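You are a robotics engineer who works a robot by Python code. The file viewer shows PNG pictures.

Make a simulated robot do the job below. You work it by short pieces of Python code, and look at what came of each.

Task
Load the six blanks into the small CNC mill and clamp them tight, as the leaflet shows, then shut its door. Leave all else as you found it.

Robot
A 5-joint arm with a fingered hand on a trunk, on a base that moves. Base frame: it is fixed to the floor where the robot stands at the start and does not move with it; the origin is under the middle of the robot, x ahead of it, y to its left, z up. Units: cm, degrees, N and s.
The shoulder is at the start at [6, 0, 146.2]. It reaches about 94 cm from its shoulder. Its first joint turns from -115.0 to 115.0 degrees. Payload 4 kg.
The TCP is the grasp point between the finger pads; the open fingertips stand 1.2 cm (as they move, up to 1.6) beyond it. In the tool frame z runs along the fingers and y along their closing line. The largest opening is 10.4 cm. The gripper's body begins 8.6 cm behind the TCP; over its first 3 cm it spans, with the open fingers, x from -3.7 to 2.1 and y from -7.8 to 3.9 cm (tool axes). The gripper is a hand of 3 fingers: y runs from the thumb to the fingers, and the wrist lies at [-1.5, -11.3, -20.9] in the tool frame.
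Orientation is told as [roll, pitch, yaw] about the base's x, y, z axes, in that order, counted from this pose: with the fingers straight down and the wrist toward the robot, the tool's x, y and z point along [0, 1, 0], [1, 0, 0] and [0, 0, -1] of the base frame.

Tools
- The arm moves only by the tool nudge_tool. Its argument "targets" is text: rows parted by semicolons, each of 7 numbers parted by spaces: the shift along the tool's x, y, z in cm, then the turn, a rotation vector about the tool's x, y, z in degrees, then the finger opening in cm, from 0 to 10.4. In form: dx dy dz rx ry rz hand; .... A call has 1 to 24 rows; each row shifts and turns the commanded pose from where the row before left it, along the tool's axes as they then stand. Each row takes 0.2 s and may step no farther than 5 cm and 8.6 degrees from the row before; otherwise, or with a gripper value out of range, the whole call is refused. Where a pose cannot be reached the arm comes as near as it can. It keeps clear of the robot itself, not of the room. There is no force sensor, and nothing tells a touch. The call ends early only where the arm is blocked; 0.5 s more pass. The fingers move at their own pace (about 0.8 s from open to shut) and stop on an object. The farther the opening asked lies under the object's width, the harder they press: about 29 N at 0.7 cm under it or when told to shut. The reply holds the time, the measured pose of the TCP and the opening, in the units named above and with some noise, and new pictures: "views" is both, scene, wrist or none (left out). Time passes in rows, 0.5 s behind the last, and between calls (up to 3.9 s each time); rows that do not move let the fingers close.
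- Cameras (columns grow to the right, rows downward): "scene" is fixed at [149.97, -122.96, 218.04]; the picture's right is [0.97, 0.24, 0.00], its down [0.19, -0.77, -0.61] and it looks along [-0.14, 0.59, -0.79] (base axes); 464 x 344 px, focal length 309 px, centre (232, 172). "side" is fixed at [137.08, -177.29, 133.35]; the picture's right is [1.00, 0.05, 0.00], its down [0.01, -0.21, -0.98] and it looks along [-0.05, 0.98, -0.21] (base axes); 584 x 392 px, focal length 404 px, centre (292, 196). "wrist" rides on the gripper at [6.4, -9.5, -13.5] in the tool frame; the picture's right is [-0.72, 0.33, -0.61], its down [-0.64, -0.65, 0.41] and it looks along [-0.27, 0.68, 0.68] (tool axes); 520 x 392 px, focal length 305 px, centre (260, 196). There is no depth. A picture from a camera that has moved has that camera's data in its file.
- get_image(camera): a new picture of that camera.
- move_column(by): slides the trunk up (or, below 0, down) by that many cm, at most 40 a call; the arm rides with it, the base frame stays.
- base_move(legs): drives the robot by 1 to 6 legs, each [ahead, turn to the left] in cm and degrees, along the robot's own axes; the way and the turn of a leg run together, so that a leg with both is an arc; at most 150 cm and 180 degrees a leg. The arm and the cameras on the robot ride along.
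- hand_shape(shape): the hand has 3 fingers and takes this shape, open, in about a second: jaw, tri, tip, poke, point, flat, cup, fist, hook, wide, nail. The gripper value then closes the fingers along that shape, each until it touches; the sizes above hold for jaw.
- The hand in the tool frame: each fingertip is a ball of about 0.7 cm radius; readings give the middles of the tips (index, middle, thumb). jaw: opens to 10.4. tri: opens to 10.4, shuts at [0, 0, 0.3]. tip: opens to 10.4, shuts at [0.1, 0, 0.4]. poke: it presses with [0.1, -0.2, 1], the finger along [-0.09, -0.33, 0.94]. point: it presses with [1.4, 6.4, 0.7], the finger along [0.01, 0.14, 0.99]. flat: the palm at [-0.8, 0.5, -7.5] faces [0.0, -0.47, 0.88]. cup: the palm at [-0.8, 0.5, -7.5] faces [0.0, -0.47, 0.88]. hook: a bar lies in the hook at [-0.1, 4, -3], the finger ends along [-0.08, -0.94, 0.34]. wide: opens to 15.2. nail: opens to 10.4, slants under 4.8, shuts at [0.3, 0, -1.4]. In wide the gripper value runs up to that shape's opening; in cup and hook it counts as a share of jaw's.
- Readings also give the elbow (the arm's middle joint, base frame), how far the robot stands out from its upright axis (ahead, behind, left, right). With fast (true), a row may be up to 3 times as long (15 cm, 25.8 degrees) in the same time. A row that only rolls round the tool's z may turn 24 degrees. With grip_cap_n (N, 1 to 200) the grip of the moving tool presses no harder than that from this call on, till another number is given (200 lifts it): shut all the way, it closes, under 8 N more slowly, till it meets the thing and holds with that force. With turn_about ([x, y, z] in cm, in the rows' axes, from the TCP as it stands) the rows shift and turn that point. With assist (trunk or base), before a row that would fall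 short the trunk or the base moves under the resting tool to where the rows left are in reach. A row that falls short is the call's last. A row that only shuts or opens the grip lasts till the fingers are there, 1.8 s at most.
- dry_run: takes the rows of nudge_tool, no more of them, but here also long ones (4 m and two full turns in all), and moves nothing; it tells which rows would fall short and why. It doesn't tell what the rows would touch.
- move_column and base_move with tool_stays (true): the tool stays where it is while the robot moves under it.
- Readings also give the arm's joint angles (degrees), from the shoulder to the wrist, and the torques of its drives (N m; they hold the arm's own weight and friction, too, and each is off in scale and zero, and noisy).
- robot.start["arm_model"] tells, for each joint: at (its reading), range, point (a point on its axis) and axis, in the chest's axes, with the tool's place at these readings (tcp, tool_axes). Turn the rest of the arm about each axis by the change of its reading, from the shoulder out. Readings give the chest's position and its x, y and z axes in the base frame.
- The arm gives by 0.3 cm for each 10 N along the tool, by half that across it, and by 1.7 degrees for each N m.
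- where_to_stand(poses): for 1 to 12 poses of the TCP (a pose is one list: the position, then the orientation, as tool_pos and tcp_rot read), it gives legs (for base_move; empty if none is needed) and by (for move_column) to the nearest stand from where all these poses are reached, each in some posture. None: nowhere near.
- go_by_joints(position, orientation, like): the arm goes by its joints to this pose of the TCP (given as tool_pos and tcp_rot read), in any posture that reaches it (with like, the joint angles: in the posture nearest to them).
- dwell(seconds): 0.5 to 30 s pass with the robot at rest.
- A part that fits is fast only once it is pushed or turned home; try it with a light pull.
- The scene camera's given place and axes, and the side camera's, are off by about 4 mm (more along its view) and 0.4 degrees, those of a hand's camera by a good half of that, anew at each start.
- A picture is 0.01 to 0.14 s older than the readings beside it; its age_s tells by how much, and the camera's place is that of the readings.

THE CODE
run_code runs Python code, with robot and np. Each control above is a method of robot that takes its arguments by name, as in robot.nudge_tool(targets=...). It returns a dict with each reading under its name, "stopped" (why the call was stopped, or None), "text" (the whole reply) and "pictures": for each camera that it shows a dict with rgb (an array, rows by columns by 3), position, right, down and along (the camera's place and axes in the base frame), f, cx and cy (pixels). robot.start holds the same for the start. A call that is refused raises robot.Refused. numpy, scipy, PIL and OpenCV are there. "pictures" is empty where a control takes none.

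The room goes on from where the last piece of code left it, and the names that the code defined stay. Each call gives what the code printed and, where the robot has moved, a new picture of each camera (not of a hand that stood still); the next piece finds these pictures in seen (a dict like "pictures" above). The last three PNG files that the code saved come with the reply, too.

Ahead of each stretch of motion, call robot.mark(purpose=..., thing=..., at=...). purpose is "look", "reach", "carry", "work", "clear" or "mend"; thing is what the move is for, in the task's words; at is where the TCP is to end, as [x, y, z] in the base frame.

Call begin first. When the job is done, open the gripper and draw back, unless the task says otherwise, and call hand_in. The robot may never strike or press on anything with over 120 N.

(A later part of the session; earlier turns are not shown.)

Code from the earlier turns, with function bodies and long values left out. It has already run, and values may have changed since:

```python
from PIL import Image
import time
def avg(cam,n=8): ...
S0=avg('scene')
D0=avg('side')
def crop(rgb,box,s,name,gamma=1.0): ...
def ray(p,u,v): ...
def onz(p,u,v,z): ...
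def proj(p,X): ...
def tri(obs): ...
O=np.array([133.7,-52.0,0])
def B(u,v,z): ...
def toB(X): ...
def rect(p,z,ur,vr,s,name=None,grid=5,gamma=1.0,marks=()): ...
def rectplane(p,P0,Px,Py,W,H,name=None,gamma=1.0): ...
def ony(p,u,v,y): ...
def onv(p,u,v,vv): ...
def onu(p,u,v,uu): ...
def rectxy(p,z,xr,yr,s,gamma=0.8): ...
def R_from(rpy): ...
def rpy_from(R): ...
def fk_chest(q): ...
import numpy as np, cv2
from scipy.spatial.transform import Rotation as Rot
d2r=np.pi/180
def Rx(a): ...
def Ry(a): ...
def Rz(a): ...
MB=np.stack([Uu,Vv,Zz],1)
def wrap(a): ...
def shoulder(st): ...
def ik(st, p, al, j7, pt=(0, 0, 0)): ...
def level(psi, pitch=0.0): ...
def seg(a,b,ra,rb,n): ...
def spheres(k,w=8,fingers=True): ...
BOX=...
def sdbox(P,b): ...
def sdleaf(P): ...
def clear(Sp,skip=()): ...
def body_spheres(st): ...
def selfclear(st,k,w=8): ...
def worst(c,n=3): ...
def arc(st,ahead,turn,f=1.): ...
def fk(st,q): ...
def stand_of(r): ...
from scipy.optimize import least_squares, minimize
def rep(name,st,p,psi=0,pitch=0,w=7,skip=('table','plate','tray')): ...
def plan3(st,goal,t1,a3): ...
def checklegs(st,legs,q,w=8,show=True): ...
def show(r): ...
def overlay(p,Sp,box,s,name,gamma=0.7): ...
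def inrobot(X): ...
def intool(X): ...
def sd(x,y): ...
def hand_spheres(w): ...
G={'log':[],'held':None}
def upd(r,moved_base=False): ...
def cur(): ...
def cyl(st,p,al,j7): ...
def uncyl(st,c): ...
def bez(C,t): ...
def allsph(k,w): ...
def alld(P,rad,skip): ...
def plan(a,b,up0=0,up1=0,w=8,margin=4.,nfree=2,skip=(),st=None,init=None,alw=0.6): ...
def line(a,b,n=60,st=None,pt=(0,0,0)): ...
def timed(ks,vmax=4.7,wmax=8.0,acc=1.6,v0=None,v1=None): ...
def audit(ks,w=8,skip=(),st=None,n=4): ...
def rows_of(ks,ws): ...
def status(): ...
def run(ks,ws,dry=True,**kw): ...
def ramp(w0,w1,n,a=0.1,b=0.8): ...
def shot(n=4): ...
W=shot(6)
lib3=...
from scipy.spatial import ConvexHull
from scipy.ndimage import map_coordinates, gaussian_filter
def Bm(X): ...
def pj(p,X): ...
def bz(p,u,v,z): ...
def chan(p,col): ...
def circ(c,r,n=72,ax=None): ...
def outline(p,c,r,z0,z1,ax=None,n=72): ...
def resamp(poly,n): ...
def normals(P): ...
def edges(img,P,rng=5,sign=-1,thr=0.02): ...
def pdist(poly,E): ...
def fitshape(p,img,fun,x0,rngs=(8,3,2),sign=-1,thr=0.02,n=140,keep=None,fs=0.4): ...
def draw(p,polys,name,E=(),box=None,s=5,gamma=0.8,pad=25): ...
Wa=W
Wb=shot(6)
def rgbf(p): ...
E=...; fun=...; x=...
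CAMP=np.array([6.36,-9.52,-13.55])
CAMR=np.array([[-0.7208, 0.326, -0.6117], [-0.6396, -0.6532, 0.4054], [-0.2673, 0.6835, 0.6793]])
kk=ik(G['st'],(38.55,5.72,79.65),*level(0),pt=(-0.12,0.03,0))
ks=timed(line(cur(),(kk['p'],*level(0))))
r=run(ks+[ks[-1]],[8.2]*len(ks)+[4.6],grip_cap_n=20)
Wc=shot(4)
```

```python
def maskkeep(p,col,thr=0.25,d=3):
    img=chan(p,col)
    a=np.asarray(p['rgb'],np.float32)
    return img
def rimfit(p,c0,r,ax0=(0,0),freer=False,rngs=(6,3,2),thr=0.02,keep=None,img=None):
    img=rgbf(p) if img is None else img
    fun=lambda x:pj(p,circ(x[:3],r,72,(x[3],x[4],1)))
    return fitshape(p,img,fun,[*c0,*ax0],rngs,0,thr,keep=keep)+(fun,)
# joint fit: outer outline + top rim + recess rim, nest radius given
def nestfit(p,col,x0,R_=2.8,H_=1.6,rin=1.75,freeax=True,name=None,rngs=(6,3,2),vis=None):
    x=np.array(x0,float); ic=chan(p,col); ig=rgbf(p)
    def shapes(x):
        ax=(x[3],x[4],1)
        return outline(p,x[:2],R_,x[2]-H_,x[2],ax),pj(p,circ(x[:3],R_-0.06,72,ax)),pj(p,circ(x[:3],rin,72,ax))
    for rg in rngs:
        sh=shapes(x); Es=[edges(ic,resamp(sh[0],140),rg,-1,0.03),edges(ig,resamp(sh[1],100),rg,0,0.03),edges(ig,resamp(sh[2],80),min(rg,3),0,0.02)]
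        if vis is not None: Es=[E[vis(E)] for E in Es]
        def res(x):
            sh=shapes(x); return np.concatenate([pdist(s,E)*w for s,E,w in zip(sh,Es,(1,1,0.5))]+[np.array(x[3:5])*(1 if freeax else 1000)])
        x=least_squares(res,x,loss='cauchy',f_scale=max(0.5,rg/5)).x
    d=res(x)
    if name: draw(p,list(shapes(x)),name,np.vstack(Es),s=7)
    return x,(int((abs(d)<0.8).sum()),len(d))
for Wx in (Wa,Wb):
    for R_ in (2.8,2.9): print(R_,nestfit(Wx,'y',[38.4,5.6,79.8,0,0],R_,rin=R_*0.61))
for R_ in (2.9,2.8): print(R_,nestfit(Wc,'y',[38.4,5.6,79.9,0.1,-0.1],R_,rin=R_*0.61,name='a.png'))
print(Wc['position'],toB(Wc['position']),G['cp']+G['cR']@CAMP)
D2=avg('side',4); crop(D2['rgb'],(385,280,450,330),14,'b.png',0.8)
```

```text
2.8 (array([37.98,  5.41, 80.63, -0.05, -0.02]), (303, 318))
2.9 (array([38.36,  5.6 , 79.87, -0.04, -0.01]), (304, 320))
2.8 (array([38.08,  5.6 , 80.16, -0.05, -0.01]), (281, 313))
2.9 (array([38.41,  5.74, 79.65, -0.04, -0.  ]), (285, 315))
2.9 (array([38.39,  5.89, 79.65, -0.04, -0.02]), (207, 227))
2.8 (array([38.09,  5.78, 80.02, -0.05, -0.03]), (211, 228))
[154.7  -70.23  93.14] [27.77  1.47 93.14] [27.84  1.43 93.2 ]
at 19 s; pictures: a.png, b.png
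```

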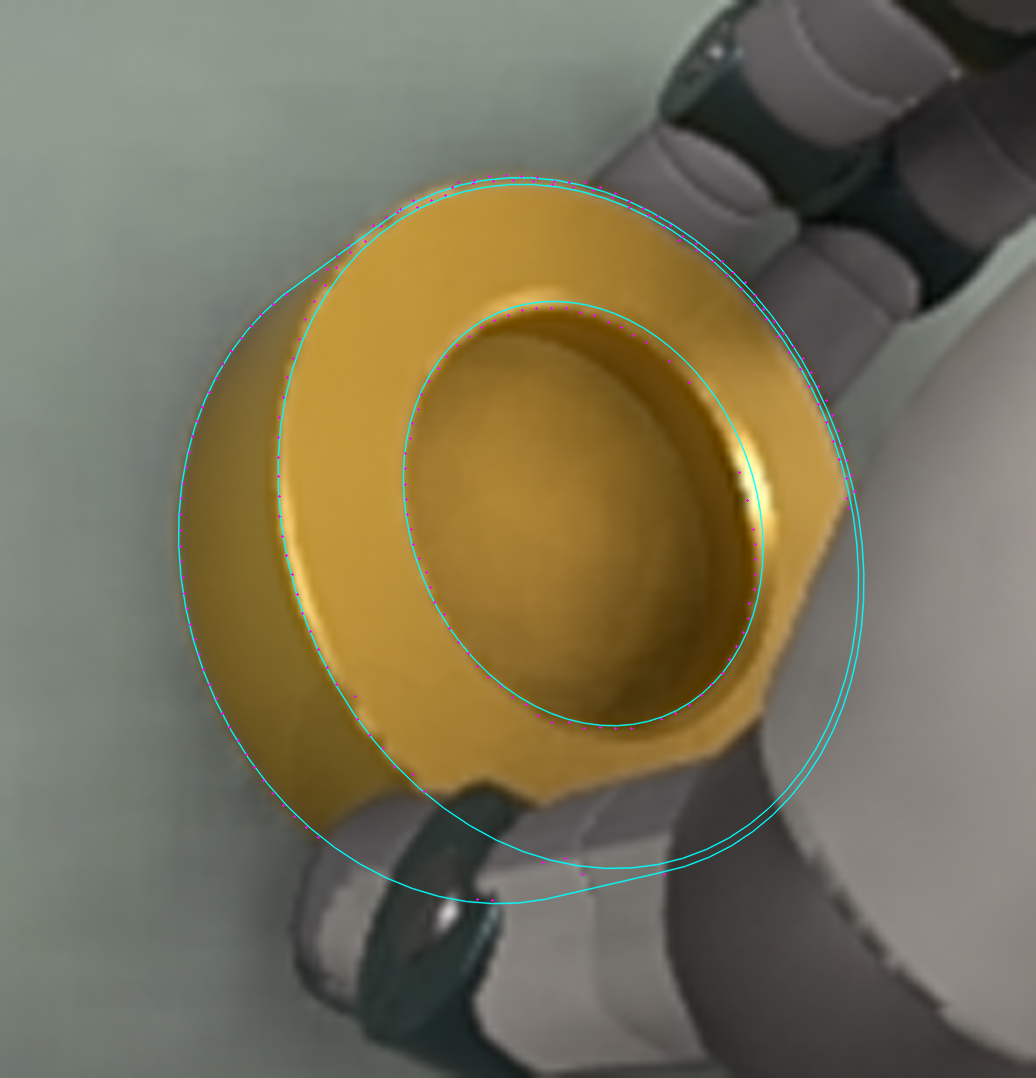

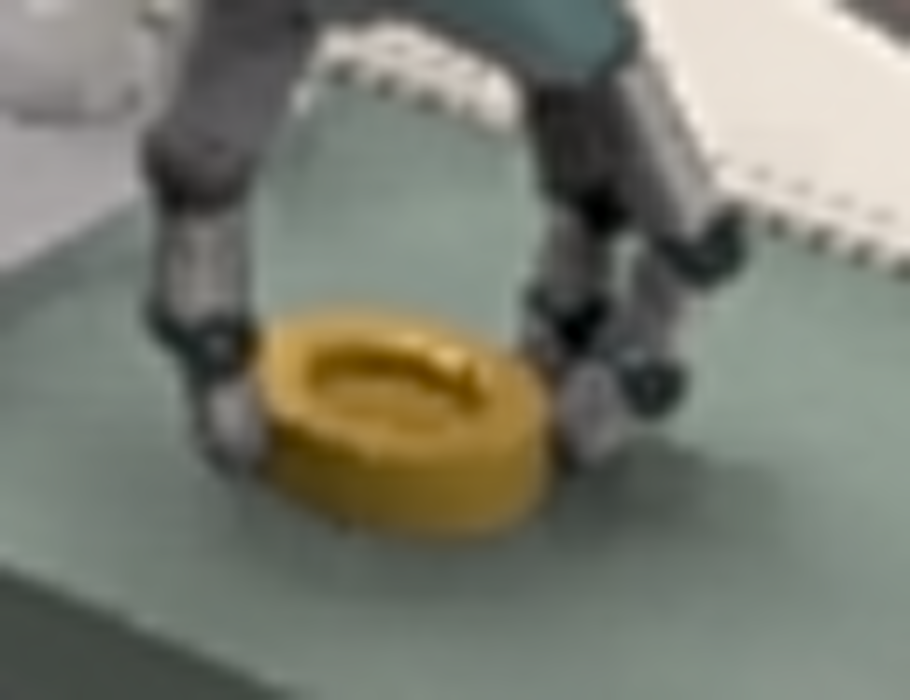

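```python
def held_disc(R_,z0,z1,c=(0,0)):
    h=(z1-z0)/2
    return np.array([[c[0]+(R_-h)*np.cos(a),c[1]+(R_-h)*np.sin(a),(z0+z1)/2,h+0.1] for a in np.linspace(0,2*np.pi,10,endpoint=False)])
G['held']=held_disc(2.9,0,1.6)
BOX['table']=(-104,79,-3,66,74,78.0); BOX['millbase']=(-99,0.2,-3,65,78,88.4)
t=time.time()
path=plan(cur(),((-25,3,105),*level(0)),up0=14,up1=0,w=5.2,margin=5,nfree=3,init=[[-10,-20,8,0,0],[0,-30,0,0,0],[10,-20,0,0,0]])
ks=timed(path); print(time.time()-t)
audit(ks[2:],5.2)
print(np.array([np.r_[k['p'],k['al'],k['q']] for k in ks]).round(0))
```

```text
16.05415964126587
rows 19 ok True lim 5.1 Dmax 50.7 self 2.2 [('rwall', (4.7, 9, 21)), ('tray', (4.8, 0, 73)), ('stud2', (6.9, 17, 44)), ('plate', (7.5, 13, 44))]
[[ 38.   6.  81.  53. -25.  77.  88. -22.   0.]
 [ 38.   5.  84.  54. -25.  72.  93. -20.   0.]
 [ 37.   4.  88.  56. -26.  64.  99. -17.   0.]
 [ 33.   3.  91.  60. -29.  58. 106. -15.  -0.]
 [ 29.   2.  92.  62. -32.  54. 111. -13.  -0.]
 [ 25.   0.  93.  65. -35.  51. 117. -13.  -1.]
 [ 21.  -2.  94.  67. -39.  48. 122. -13.  -1.]
 [ 17.  -4.  94.  68. -44.  46. 126. -14.  -1.]
 [ 13.  -6.  95.  70. -49.  44. 131. -15.  -2.]
 [  9.  -8.  95.  71. -54.  43. 135. -17.  -2.]
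 [  5. -10.  95.  71. -61.  41. 139. -19.  -2.]
 [  1. -12.  96.  71. -68.  40. 142. -21.  -3.]
 [ -3. -12.  97.  69. -75.  38. 142. -21.  -3.]
 [ -7. -10.  99.  66. -80.  36. 139. -19.  -3.]
 [-10.  -7. 100.  63. -83.  35. 135. -17.  -2.]
 [-13.  -4. 101.  60. -85.  35. 130. -15.  -2.]
 [-16.  -2. 103.  58. -87.  36. 124. -13.  -1.]
 [-20.   1. 104.  56. -89.  37. 119. -11.  -1.]
 [-22.   2. 104.  54. -91.  39. 115.  -9.  -0.]
 [-24.   3. 105.  53. -92.  39. 112.  -8.  -0.]
 [-25.   3. 105.  53. -93.  40. 111.  -8.   0.]]
at 19 s; pictures: none, as the robot has not moved
```

```python
robot.mark(purpose='carry',thing='yellow nest',at=B(-35.1,16.8,94.2).round(1).tolist())
r=run(ks,4.6)
Wd=shot(6)
crop(Wd['rgb'],(0,0,520,392),2,'a.png')
rect(Wd,93,(-48,-8),(-3,27),30,'b.png',5);
print('cam in tool',(toB(Wd['position'])-G['p'])@G['R'], (toB(Wd['position'])-G['cp'])@G['cR'])
```

```text
t 23.6 stopped None tcp [-25.     2.87 104.92] meas-cmd [ 0.   -0.13 -0.08] rot err [ 0.03 -0.22 -0.02] w 4.95 q [-92.8  39.8 111.5  -8.2  -0.1] al 53.1 th 33.4 tq [  0.34 -18.16  -5.62  -0.91   0.03] st [  2.02 -46.26  30.6  131.44]
cam in tool [  6.4   -9.52 -13.61] [  6.52  -9.6  -13.52]
at 24 s; pictures: scene, wrist, side, a.png, b.png
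```

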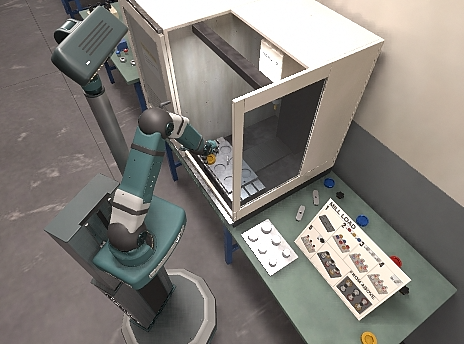

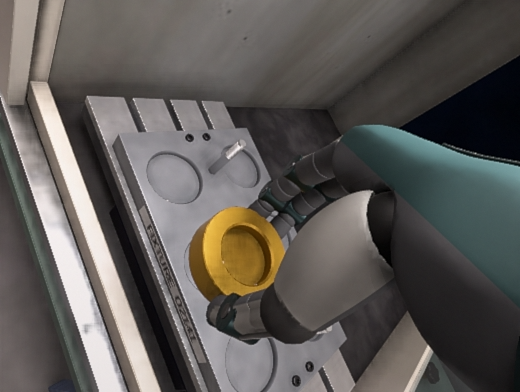

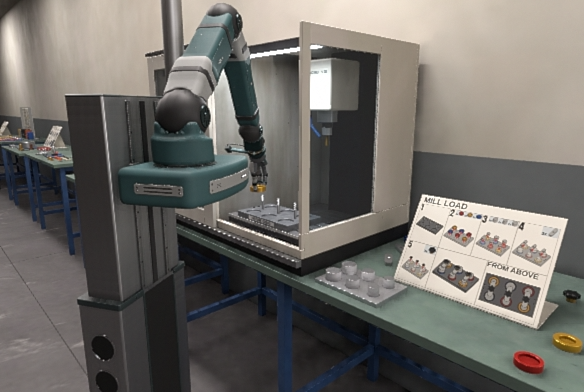

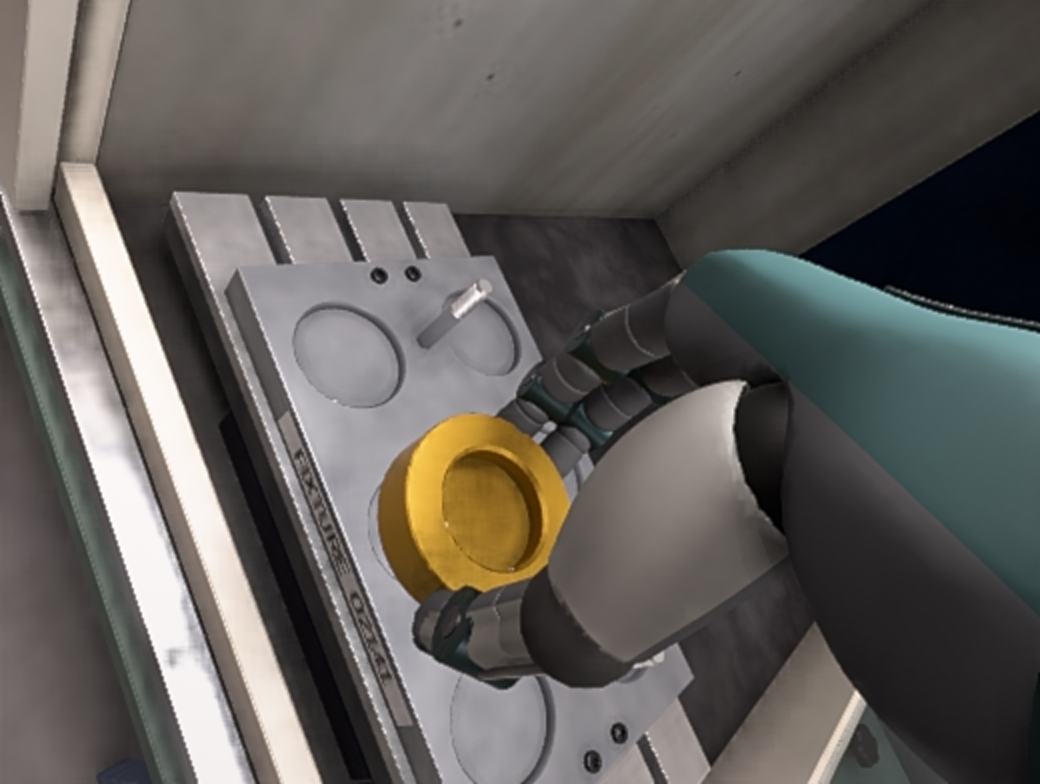

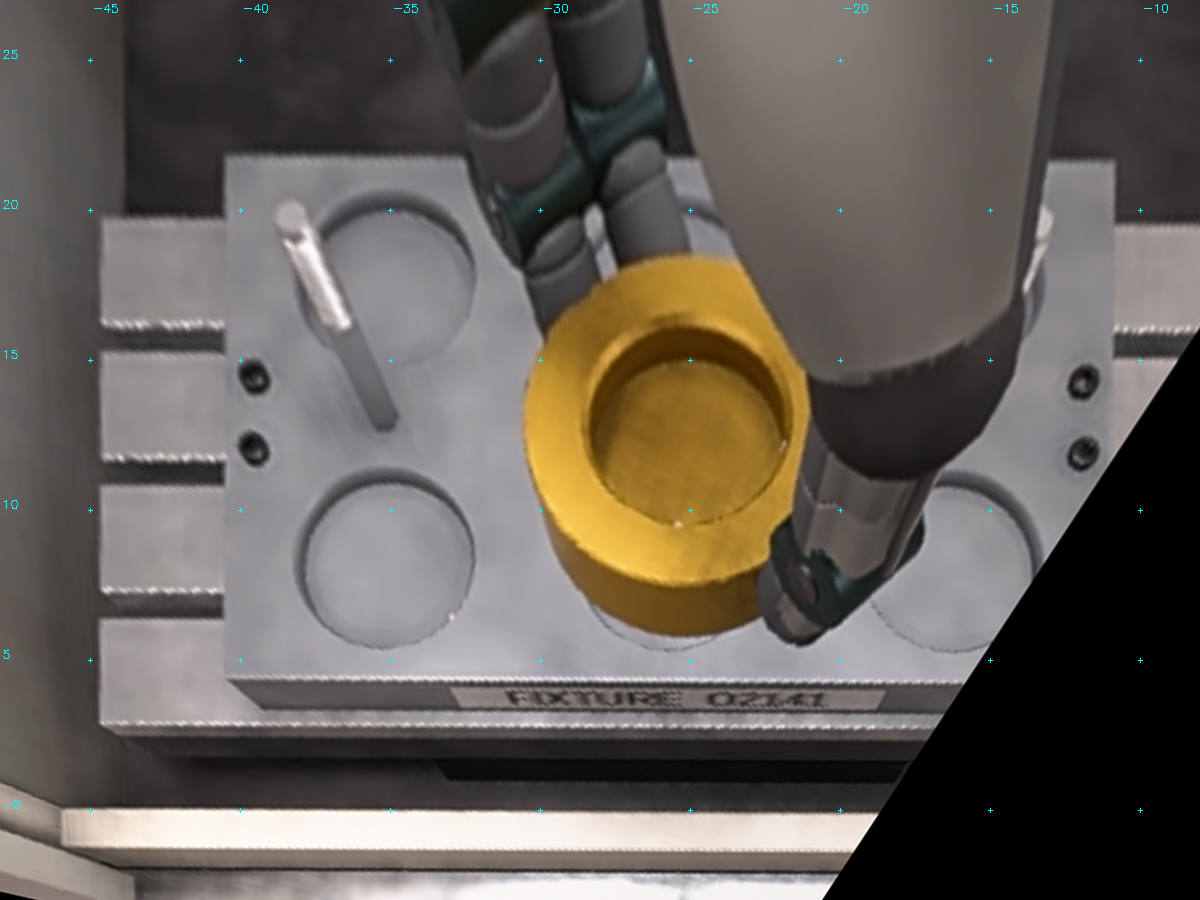

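```python
ks=timed(plan(cur(),((-35.2,17.7,102.3),*level(0)),up0=0,up1=2,w=5.2,margin=2,nfree=0))
audit(ks,5.2)
r=run(ks,4.6)
We=shot(6)
crop(We['rgb'],(0,0,520,392),2,'a.png')
rect(We,93,(-48,-8),(-3,27),30,'b.png',5);
print('cam in tool',(toB(We['position'])-G['p'])@G['R'], (toB(We['position'])-G['cp'])@G['cR'])
```

```text
rows 7 ok True lim 18.9 Dmax 63.4 self 10.6 [('stud1', (2.8, 4, 73)), ('stud2', (4.1, 2, 69)), ('plate', (7.6, 6, 66)), ('lbody', (8.7, 6, 39))]
t 25.4 stopped None tcp [-35.04  17.46 102.28] meas-cmd [ 0.16 -0.24 -0.02] rot err [-0.22 -0.03 -0.26] w 4.9 q [-93.2  65.3  62.9  15.    0.2] al 53.2 th 33.8 tq [  0.94 -24.18  -7.59  -0.81  -0.03] st [  2.01 -46.26  30.6  131.46]
cam in tool [  6.45  -9.42 -13.41] [  6.47  -9.63 -13.43]
at 25 s; pictures: scene, wrist, side, a.png, b.png
```

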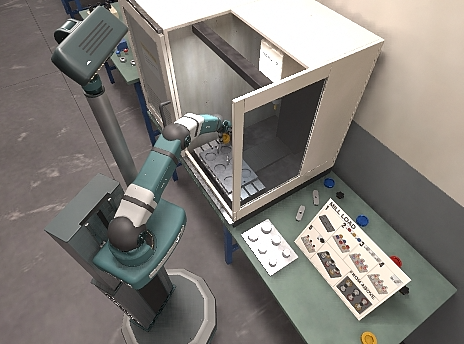

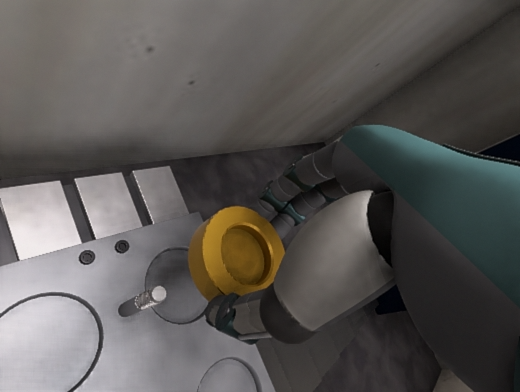

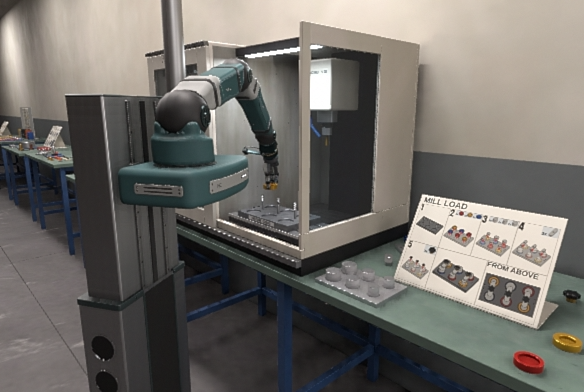

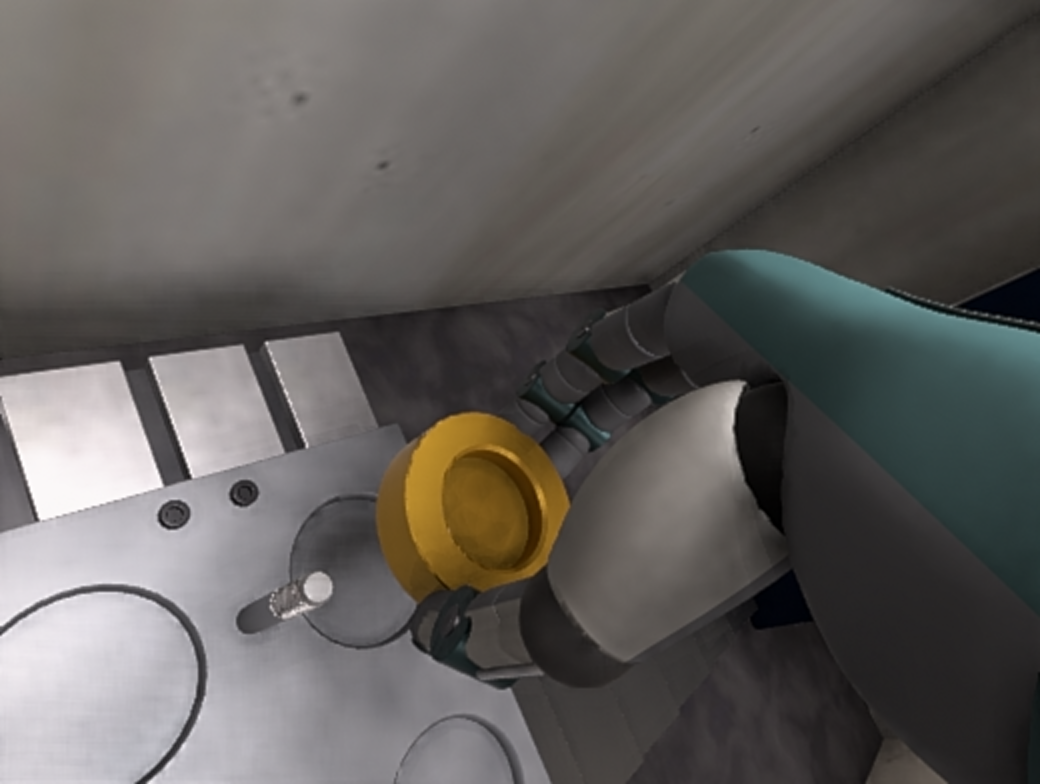

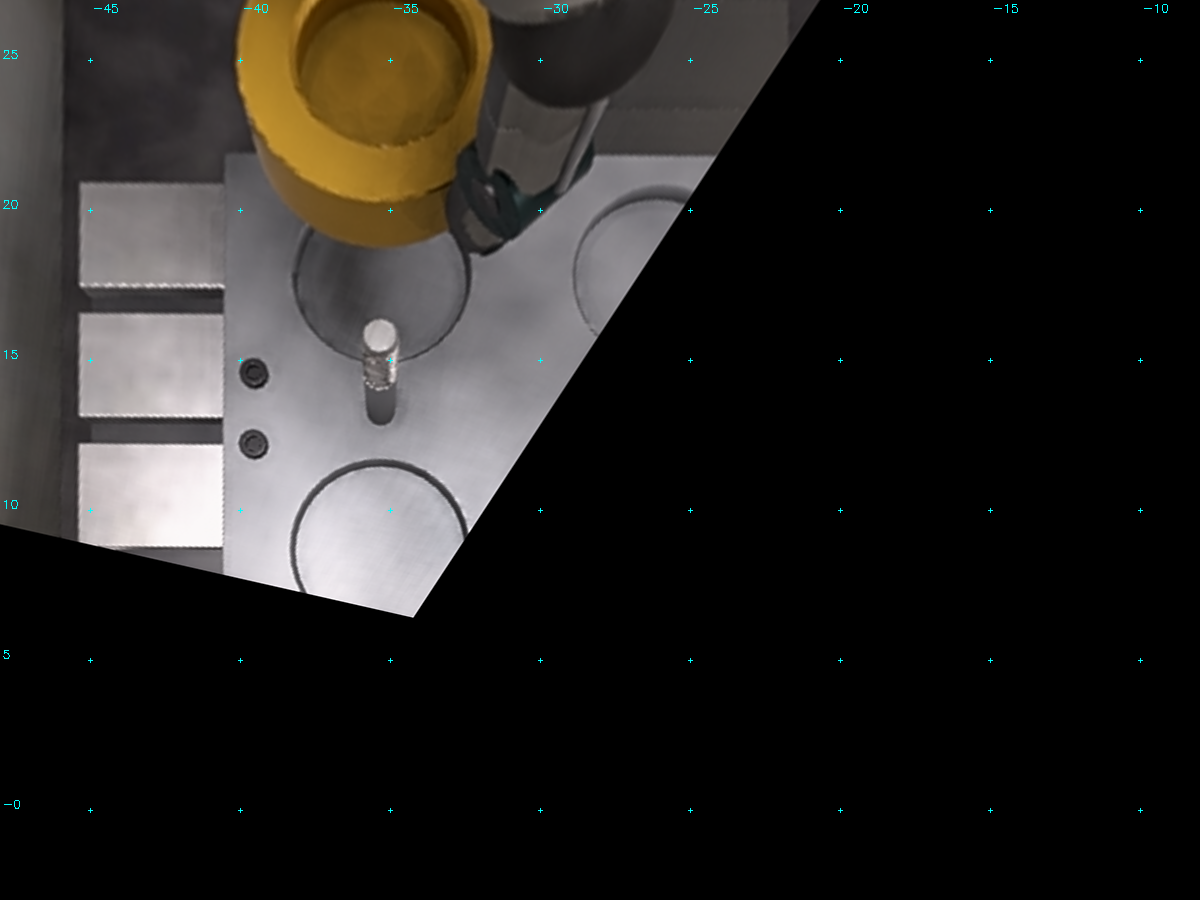

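```python
def rb(p,x,y,z=93,s=30,u0=-48,v1=27): return pj(p,np.array([u0+x/s,v1-y/s,z]))
def blob(p,uv,rad=7):
    g=np.asarray(p['rgb'],np.float32).mean(2); u,v=uv
    for _ in range(4):
        ys,xs=np.mgrid[int(v)-rad-2:int(v)+rad+3,int(u)-rad-2:int(u)+rad+3]; m=np.hypot(xs+.5-u,ys+.5-v)<rad+1.5
        a=g[ys,xs]; th=(np.percentile(a[m],80)+np.percentile(a[m],15))/2; w=np.clip((th-a)/8+.5,0,1)*m
        u,v=(w*(xs+.5)).sum()/w.sum(),(w*(ys+.5)).sum()/w.sum()
    return u,v
for n,a,b in [('bolt1',blob(Wd,(189.5,137.5),5),blob(We,(87,257),8)),('bolt2',blob(Wd,(206.5,137),5),blob(We,(122,246),8)),('cornerBL',(246,128),(199.5,212)),('studtop',(242,143),(159,293)),
  ('tabBL',(223,102),(169.5,166))]:
    X,e=tri([(Wd,*a),(We,*b)]); print(n,toB(X),e)
ims=[]
for Wx,names in ((Wd,['FL','BL','FR']),(We,['FL','BL','BM'])):
    pol=[];EE=[]
    for n in names:
        c={'FL':(-35.2,8.5),'BL':(-35.2,17.7),'FR':(-16.3,8.4),'BM':(-25.8,17.8)}[n]
        fun=lambda x:pj(Wx,circ([x[0],x[1],92.8],x[2]))
        x,E,qf=fitshape(Wx,chan(Wx,'g'),fun,[*c,3.03],rngs=(3,2,1.5),sign=1,thr=0.008); print(n,x,qf); pol.append(fun(x)); EE.append(E)
    draw(Wx,pol,'a.png' if Wx is Wd else 'b.png',np.vstack(EE),s=4)
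def tool_of(p):
    Rc=np.array([p[a] for a in ('right','down','along')])@MB; R=Rc.T@CAMR; u_,s_,vt_=np.linalg.svd(R); R=u_@vt_
    return toB(p['position'])-R@CAMP,R
for Wx in (Wc,Wd,We):
    tp,tR=tool_of(Wx)
    x,qf=nestfit(Wx,'y',[*(tp+tR@np.array([0,0.15,0.0])),0,0],2.92,rin=1.78,name='c.png'); print((x[:3]-tp)@tR,np.array([x[3],x[4],1])@tR,qf,tp)
```

```text
bolt1 [-39.63  12.22  92.8 ] [0.04, 0.04]
bolt2 [-39.61  14.61  92.82] [0.04, 0.04]
cornerBL [-40.58  22.04  92.76] [0.1, 0.1]
studtop [-35.38  13.39  98.66] [0.03, 0.03]
tabBL [-46.51  22.58  90.44] [0.04, 0.04]
FL [-35.28   8.51   3.05] (120, 0.21)
BL [-35.23  17.85   3.03] (110, 0.28)
FR [-16.22   8.41   3.06] (79, 0.18)
FL [-35.35   8.74   3.02] (70, 0.11)
BL [-35.29  17.94   3.  ] (86, 0.26)
BM [-25.82  17.9    3.06] (53, 0.16)
[0.03 0.14 0.02] [ 0.02 -0.03 -1.  ] (210, 225) [38.39  5.78 79.6 ]
[0.03 0.18 0.23] [ 0.04 -0.02 -1.  ] (208, 241) [-25.07   2.87 104.99]
[0.13 0.04 0.03] [ 0.02 -0.02 -1.  ] (194, 228) [-35.16  17.53 102.17]
at 25 s; pictures: a.png, b.png, c.png
```

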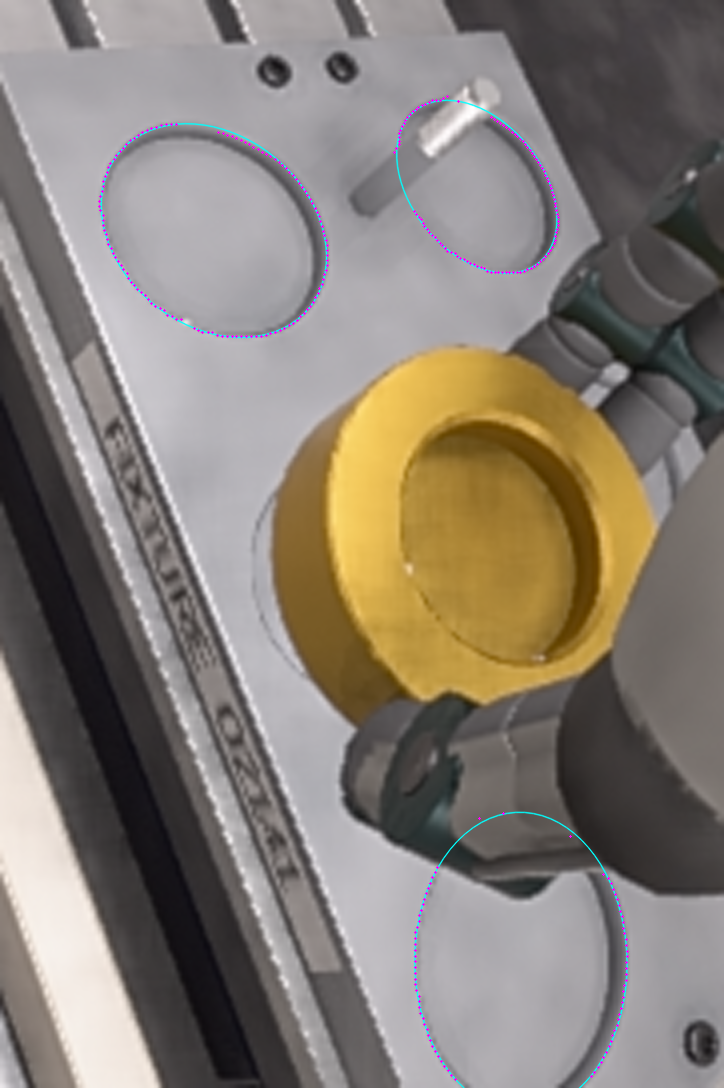

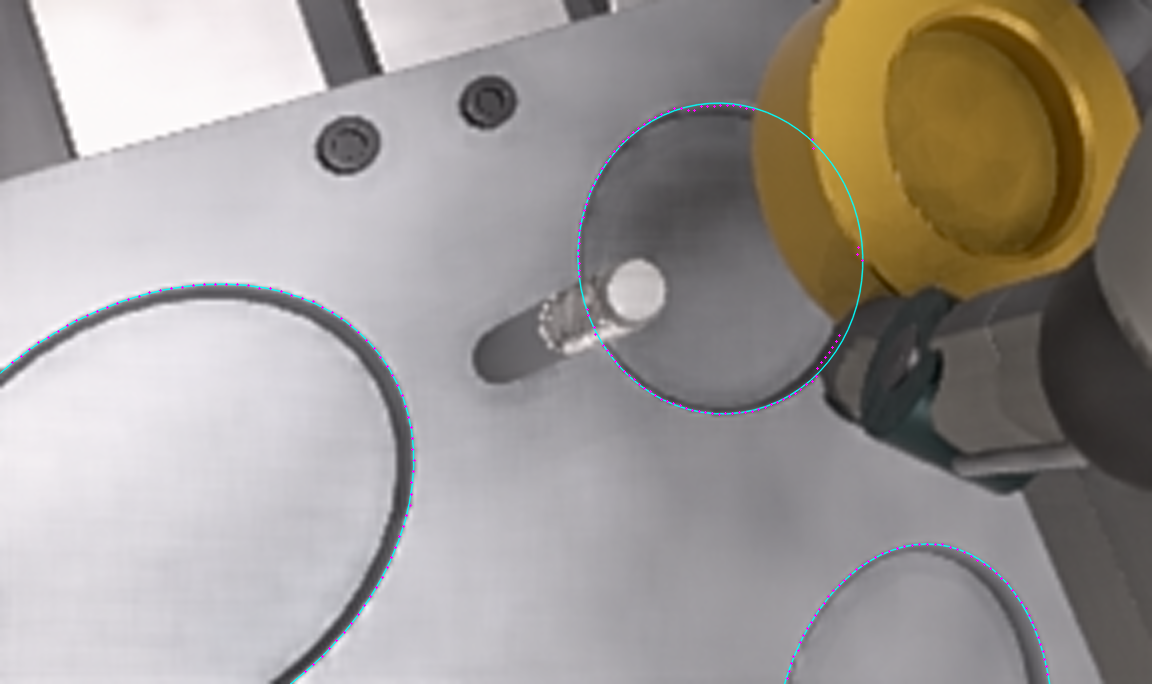

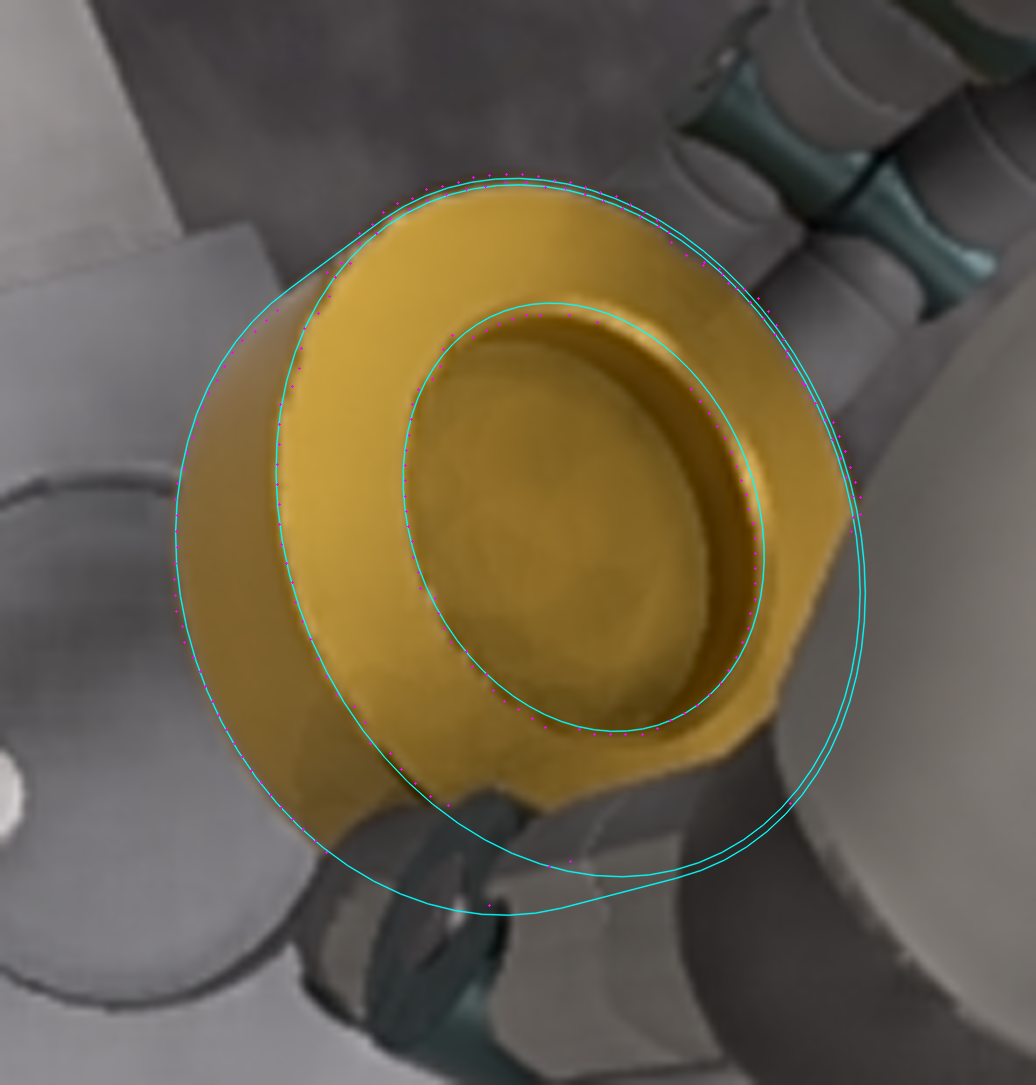

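```python
lib4=r'''
PL=dict(c=np.array([-25.83,13.33]),yaw=-0.2,z=92.8,du=9.5,dv=9.2,r=3.03)
def plp(a,b,dz=0):
    x=Rz(PL['yaw'])@np.array([a,b,0.]); return np.array([PL['c'][0]+x[0],PL['c'][1]+x[1],PL['z']+dz])
def pocket(n,dz=0): return plp(PL['du']*('LMR'.index(n[1])-1),PL['dv']/2*(1 if n[0]=='B' else -1),dz)
def stud(i,dz=0): return plp(PL['du']*(i-1),0,dz)
for i in range(3):
    s_=stud(i); BOX['stud%d'%(i+1)]=(s_[0]-.42,s_[0]+.42,s_[1]-.42,s_[1]+.42,92.8,98.8)
BOX['plate']=(-46.6,-4,3.5,22.6,85,92.8)
def moved(p,x):
    # camera shifted by x[:3] and turned by x[3:6] (deg) in the bench frame
    q=dict(p); q['position']=np.array(p['position'])+MB@np.asarray(x[:3]); Rr=MB@Rot.from_rotvec(np.asarray(x[3:6])*d2r).as_matrix()@MB.T
    for a in ('right','down','along'): q[a]=Rr@np.array(p[a])
    return q
def from_cmd(p):
    q=dict(p); q['position']=Bm(p['cp']+p['cR']@CAMP); Rc=CAMR@p['cR'].T@MB.T
    q['right'],q['down'],q['along']=Rc; return q
def tool_of(p):
    Rc=np.array([p[a] for a in ('right','down','along')])@MB; R=Rc.T@CAMR; u_,s_,vt_=np.linalg.svd(R); R=u_@vt_
    return toB(p['position'])-R@CAMP,R
HANDPOLY=np.array([[250,200],[295,148],[340,132],[360,120],[520,150],[520,392],[440,392],[385,315],[340,325],[310,348],[255,348],[203,332],[203,298],[262,280],[283,245]],np.float32)
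def notin(poly,E,m=0): return np.array([cv2.pointPolygonTest(np.asarray(poly,np.float32),(float(e[0]),float(e[1])),True)<-m for e in E],bool) if len(E) else np.zeros(0,bool)
BOLTS=[(-13.8,-1.17),(-13.8,1.22),(13.8,-1.17),(13.8,1.22)]
def platefit(p,free=('FL','FM','FR','BL','BM','BR'),occl=(),name=None,rngs=(4,2.5,1.5),rotw=6.,extra=()):
    x=np.zeros(6); g=chan(p,'g'); rg_=rgbf(p)
    occ=[HANDPOLY]+list(occl)+[outline(p,stud(i),0.5,PL['z'],PL['z']+6) for i in range(3)]
    feats=[(circ(pocket(n),PL['r']),g,1,0.008) for n in free]+[(circ(plp(*b),0.47,24),g,1,0.02) for b in BOLTS]+list(extra)
    feats=[f for f in feats if ((Bm(f[0])-p['position'])@p['along']).min()>4]
    for rg in rngs:
        q=moved(p,x); Es=[]
        for P,img,sg,th in feats:
            c=pj(q,P); L=np.linalg.norm(np.diff(c,axis=0),axis=1).sum()
            E=edges(img,resamp(c,int(np.clip(L/2.5,12,160))),rg,sg,th)
            for o in occ: E=E[notin(o,E,3)]
            Es.append(E)
        def res(x):
            q=moved(p,x); return np.concatenate([pdist(pj(q,f[0]),E) for f,E in zip(feats,Es) if len(E)]+[np.zeros(0)])
        def full(x):
            d=res(x); c=max(0.4,rg/5); return np.concatenate([np.sign(d)*c*np.sqrt(np.log1p((d/c)**2)),x[3:]*rotw,x[:3]*1.0])
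        x=least_squares(full,x).x
    d=res(x); q=moved(p,x); inl=abs(d)<0.8
    if name: draw(q,[pj(q,f[0]) for f in feats],name,np.vstack(Es),box=(0,100,400,392),s=3)
    print('platefit',x,'n',inl.sum(),len(d),'rms %.2f'%np.sqrt((d[inl]**2).mean()))
    return q
'''
open('lib4.py','w').write(lib4); exec(lib4)
def nestocc(p,c=(0.1,0.05,0.05)):
    tp,tR=tool_of(p); X=tp+tR@np.array(c); return outline(p,X[:2],2.95,X[2]-1.6,X[2])
for Wx in (Wd,We):
    q=platefit(Wx,occl=[nestocc(Wx)],name='a.png'); print(tool_of(q)[0]-Wx['cp'])
off=tool_of(q)[0]-We['cp']
kk=ik(G['st'],pocket('BL',2.4)-off,*level(0),pt=(0.11,0.05,0.05))
ks=timed(line(cur(),(kk['p'],*level(0))),vmax=2.5); audit(ks,5.2)
```

```text
platefit [-0.11  0.4  -0.11 -0.09 -0.07  0.13] n 166 176 rms 0.30
[-0.19  0.25 -0.13]
platefit [ 0.02  0.02  0.07 -0.05  0.02  0.02] n 171 185 rms 0.31
[ 0.05 -0.16 -0.08]
rows 4 ok True lim 19.0 Dmax 65.0 self 19.3 [('plate', (0.8, 3, 66)), ('stud1', (1.1, 3, 58)), ('millbase', (5.2, 3, 66)), ('stud2', (6.6, 2, 57))]
at 25 s; pictures: a.png
```

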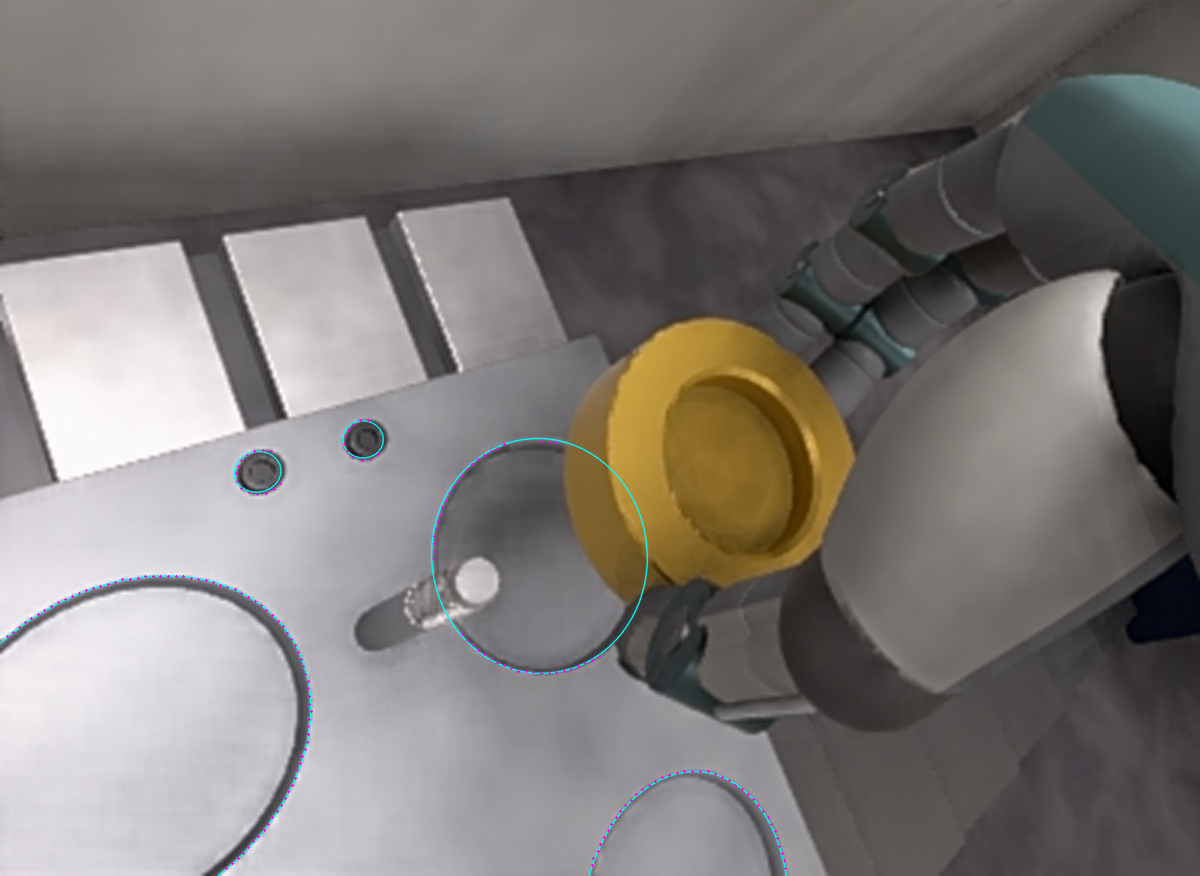

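```python
r=run(ks,4.6)
Wf=shot(6)
crop(Wf['rgb'],(0,100,400,392),3,'a.png')
q=platefit(Wf,occl=[nestocc(Wf)],name='b.png'); tp,tR=tool_of(q); print(tp-Wf['cp'], 'nest-pocket',tp+tR@np.array([0.11,0.05,0.05])-pocket('BL'))
```

```text
t 27.2 stopped None tcp [-35.19  18.11  95.41] meas-cmd [ 0.06 -0.03  0.08] rot err [ 0.   0.  -0.1] w 4.9 q [-93.   75.2  55.4  12.4   0.1] al 53.0 th 33.6 tq [  0.73 -24.02  -8.47  -0.79  -0.01] st [  2.01 -46.25  30.6  131.47]
platefit [-0.05  0.04  0.07  0.02 -0.02  0.11] n 127 146 rms 0.34
[-0.04  0.02  0.04] nest-pocket [-0.08  0.18  2.51]
at 27 s; pictures: scene, wrist, side, a.png, b.png
```

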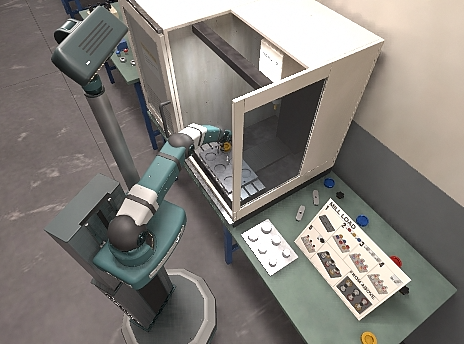

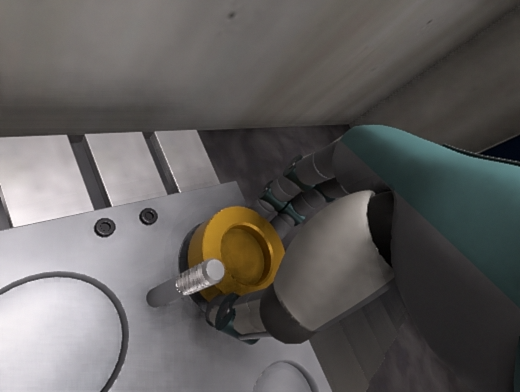

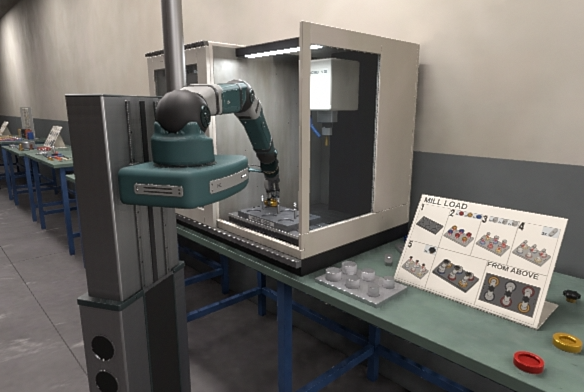

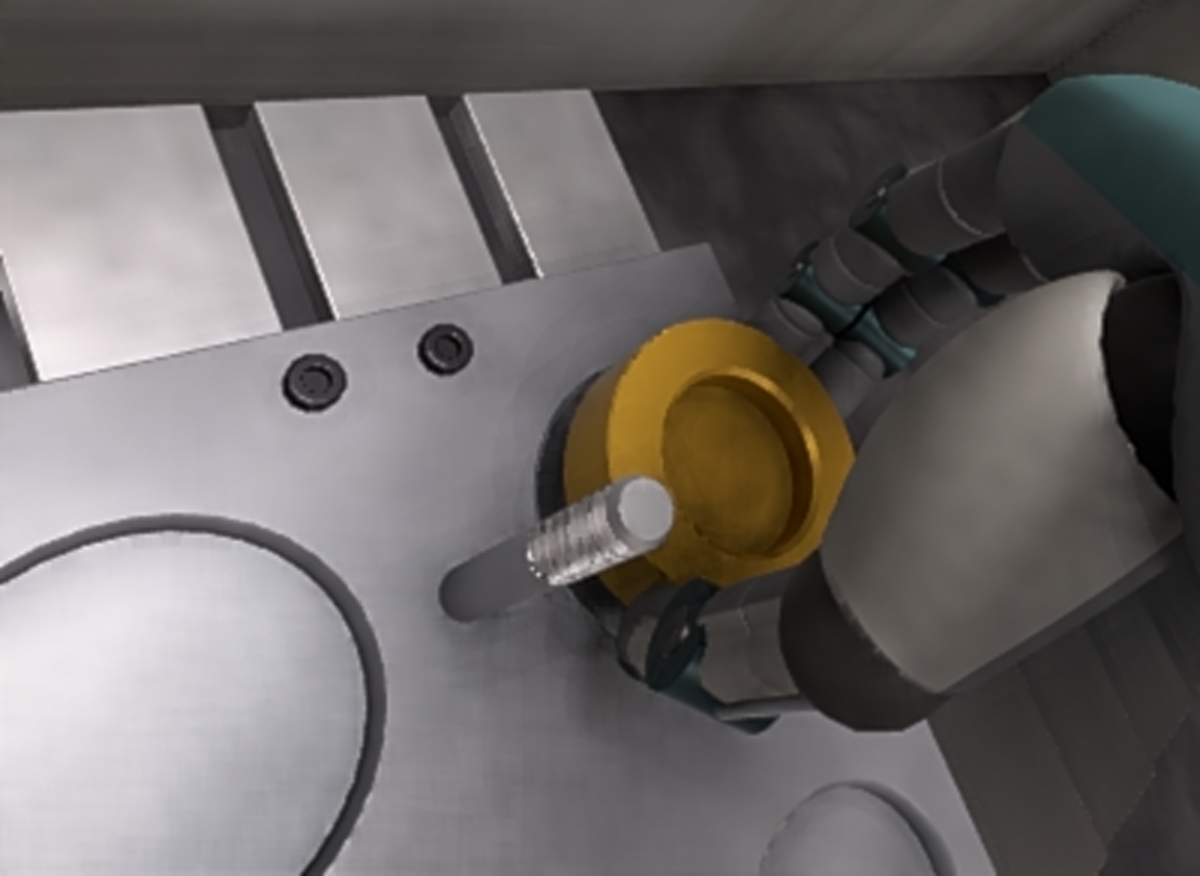

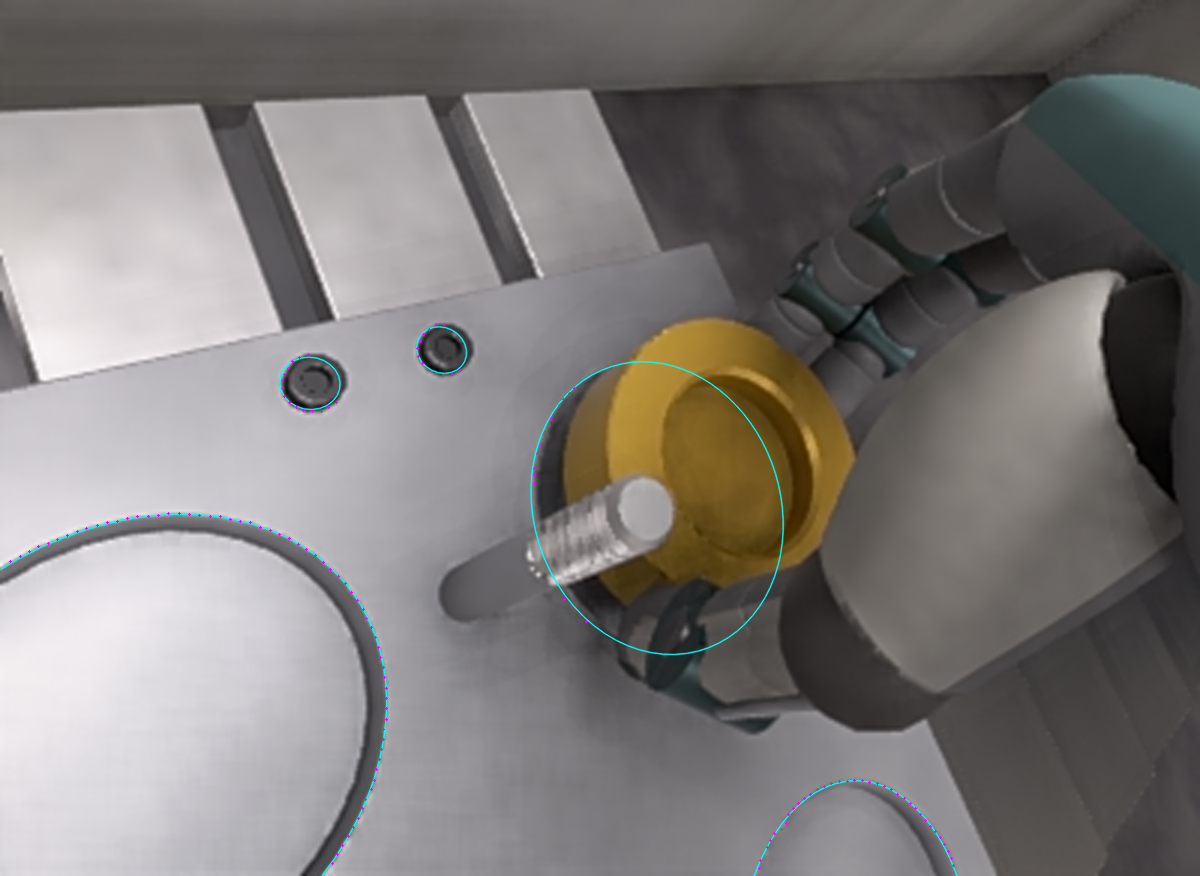

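```python
def bundle(views,frees,occls,rngs=(2.5,1.5)):
    # shared: c(2),yaw,z,du,dv,r, bolt a,b,dz,r ; per view 6
    s0=np.array([*PL['c'],PL['yaw'],PL['z'],PL['du'],PL['dv'],PL['r'],13.8,1.2,0.1,0.5]); x=np.r_[s0,np.zeros(6*len(views))]
    def setp(s): PL.update(c=s[:2].copy(),yaw=s[2],z=s[3],du=s[4],dv=s[5],r=s[6])
    def feats(s,q,free):
        F=[pj(q,circ(pocket(n),PL['r'])) for n in free]
        for a in ((-1,1) if 'FR' in free else (-1,)):
            for b in (-1,1):
                c=plp(a*s[7],b*s[8]); F.append(outline(q,c,s[10],PL['z'],PL['z']+abs(s[9]),n=24))
        return F
    for rg in rngs:
        setp(x); EE=[]
        for i,p in enumerate(views):
            q=moved(p,x[11+6*i:17+6*i]); occ=[HANDPOLY]+occls[i]+[outline(q,stud(j),0.5,PL['z'],PL['z']+6) for j in range(3)]; Es=[]
            for c in feats(x,q,frees[i]):
                L=np.linalg.norm(np.diff(c,axis=0),axis=1).sum(); E=edges(chan(p,'g'),resamp(c,int(np.clip(L/2.5,16,160))),rg,1,0.008)
                for o in occ: E=E[notin(o,E,3)]
                Es.append(E)
            EE.append(Es)
        def res(x):
            setp(x); out=[]
            for i,p in enumerate(views):
                q=moved(p,x[11+6*i:17+6*i])
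                d=np.concatenate([pdist(c,E) for c,E in zip(feats(x,q,frees[i]),EE[i]) if len(E)])
                out+=[np.sign(d)*0.4*np.sqrt(np.log1p((d/0.4)**2))/0.5,x[11+6*i:14+6*i]/0.08,x[14+6*i:17+6*i]/0.12]
            return np.concatenate(out)
        s=least_squares(res,x); x=s.x
    setp(x); print(np.round(x[:11],3).tolist(),'\n',x[11:].reshape(-1,6),s.cost,len(s.fun)); return x
xb=bundle([Wd,We,Wf],[['FL','BL','FR'],['FL','BL','BM'],['FL','BL','BM']],[[nestocc(Wd)],[nestocc(We)],[nestocc(Wf)]])
qf_=moved(Wf,xb[23:29]); qd_=moved(Wd,xb[11:17])
c=pocket('FL')
a=rect(qf_,PL['z'],(c[0]-4,c[0]+4),(c[1]-4,c[1]+6),70,None,1,marks=[(c[0],c[1],PL['r'])])
b=rect(qd_,PL['z'],(c[0]-4,c[0]+4),(c[1]-4,c[1]+6),70,None,1,marks=[(c[0],c[1],PL['r'])])
Image.fromarray(np.hstack([a,b])).save('a.png'); print(toB(qf_['position']),toB(qd_['position']),c)
for Wx,i in ((Wd,0),(We,1),(Wf,2)):
    q=moved(Wx,xb[11+6*i:17+6*i]); tp,tR=tool_of(q); print(tp-Wx['cp'],tp+tR@np.array([0.11,0.05,0.05])-pocket('BL'))
```

```text
[-25.67, 13.407, -0.432, 92.409, 9.649, 9.438, 3.092, 13.981, 1.208, 0.334, 0.471] 
 [[ 0.05  0.04 -0.07 -0.05  0.04 -0.07]
 [ 0.01 -0.03  0.11 -0.02  0.01 -0.02]
 [-0.06 -0.01 -0.04  0.11 -0.    0.04]] 45.58922042540084 567
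[-35.35   6.65 108.8 ] [-25.13  -8.57 118.45] [-35.35   8.76  92.41]
[-0.02 -0.1  -0.09] [ 10.15 -15.32  12.45]
[ 0.05 -0.2  -0.03] [ 0.01 -0.72  9.81]
[-0.03 -0.01 -0.05] [-0.11 -0.09  2.82]
at 27 s; pictures: a.png
```

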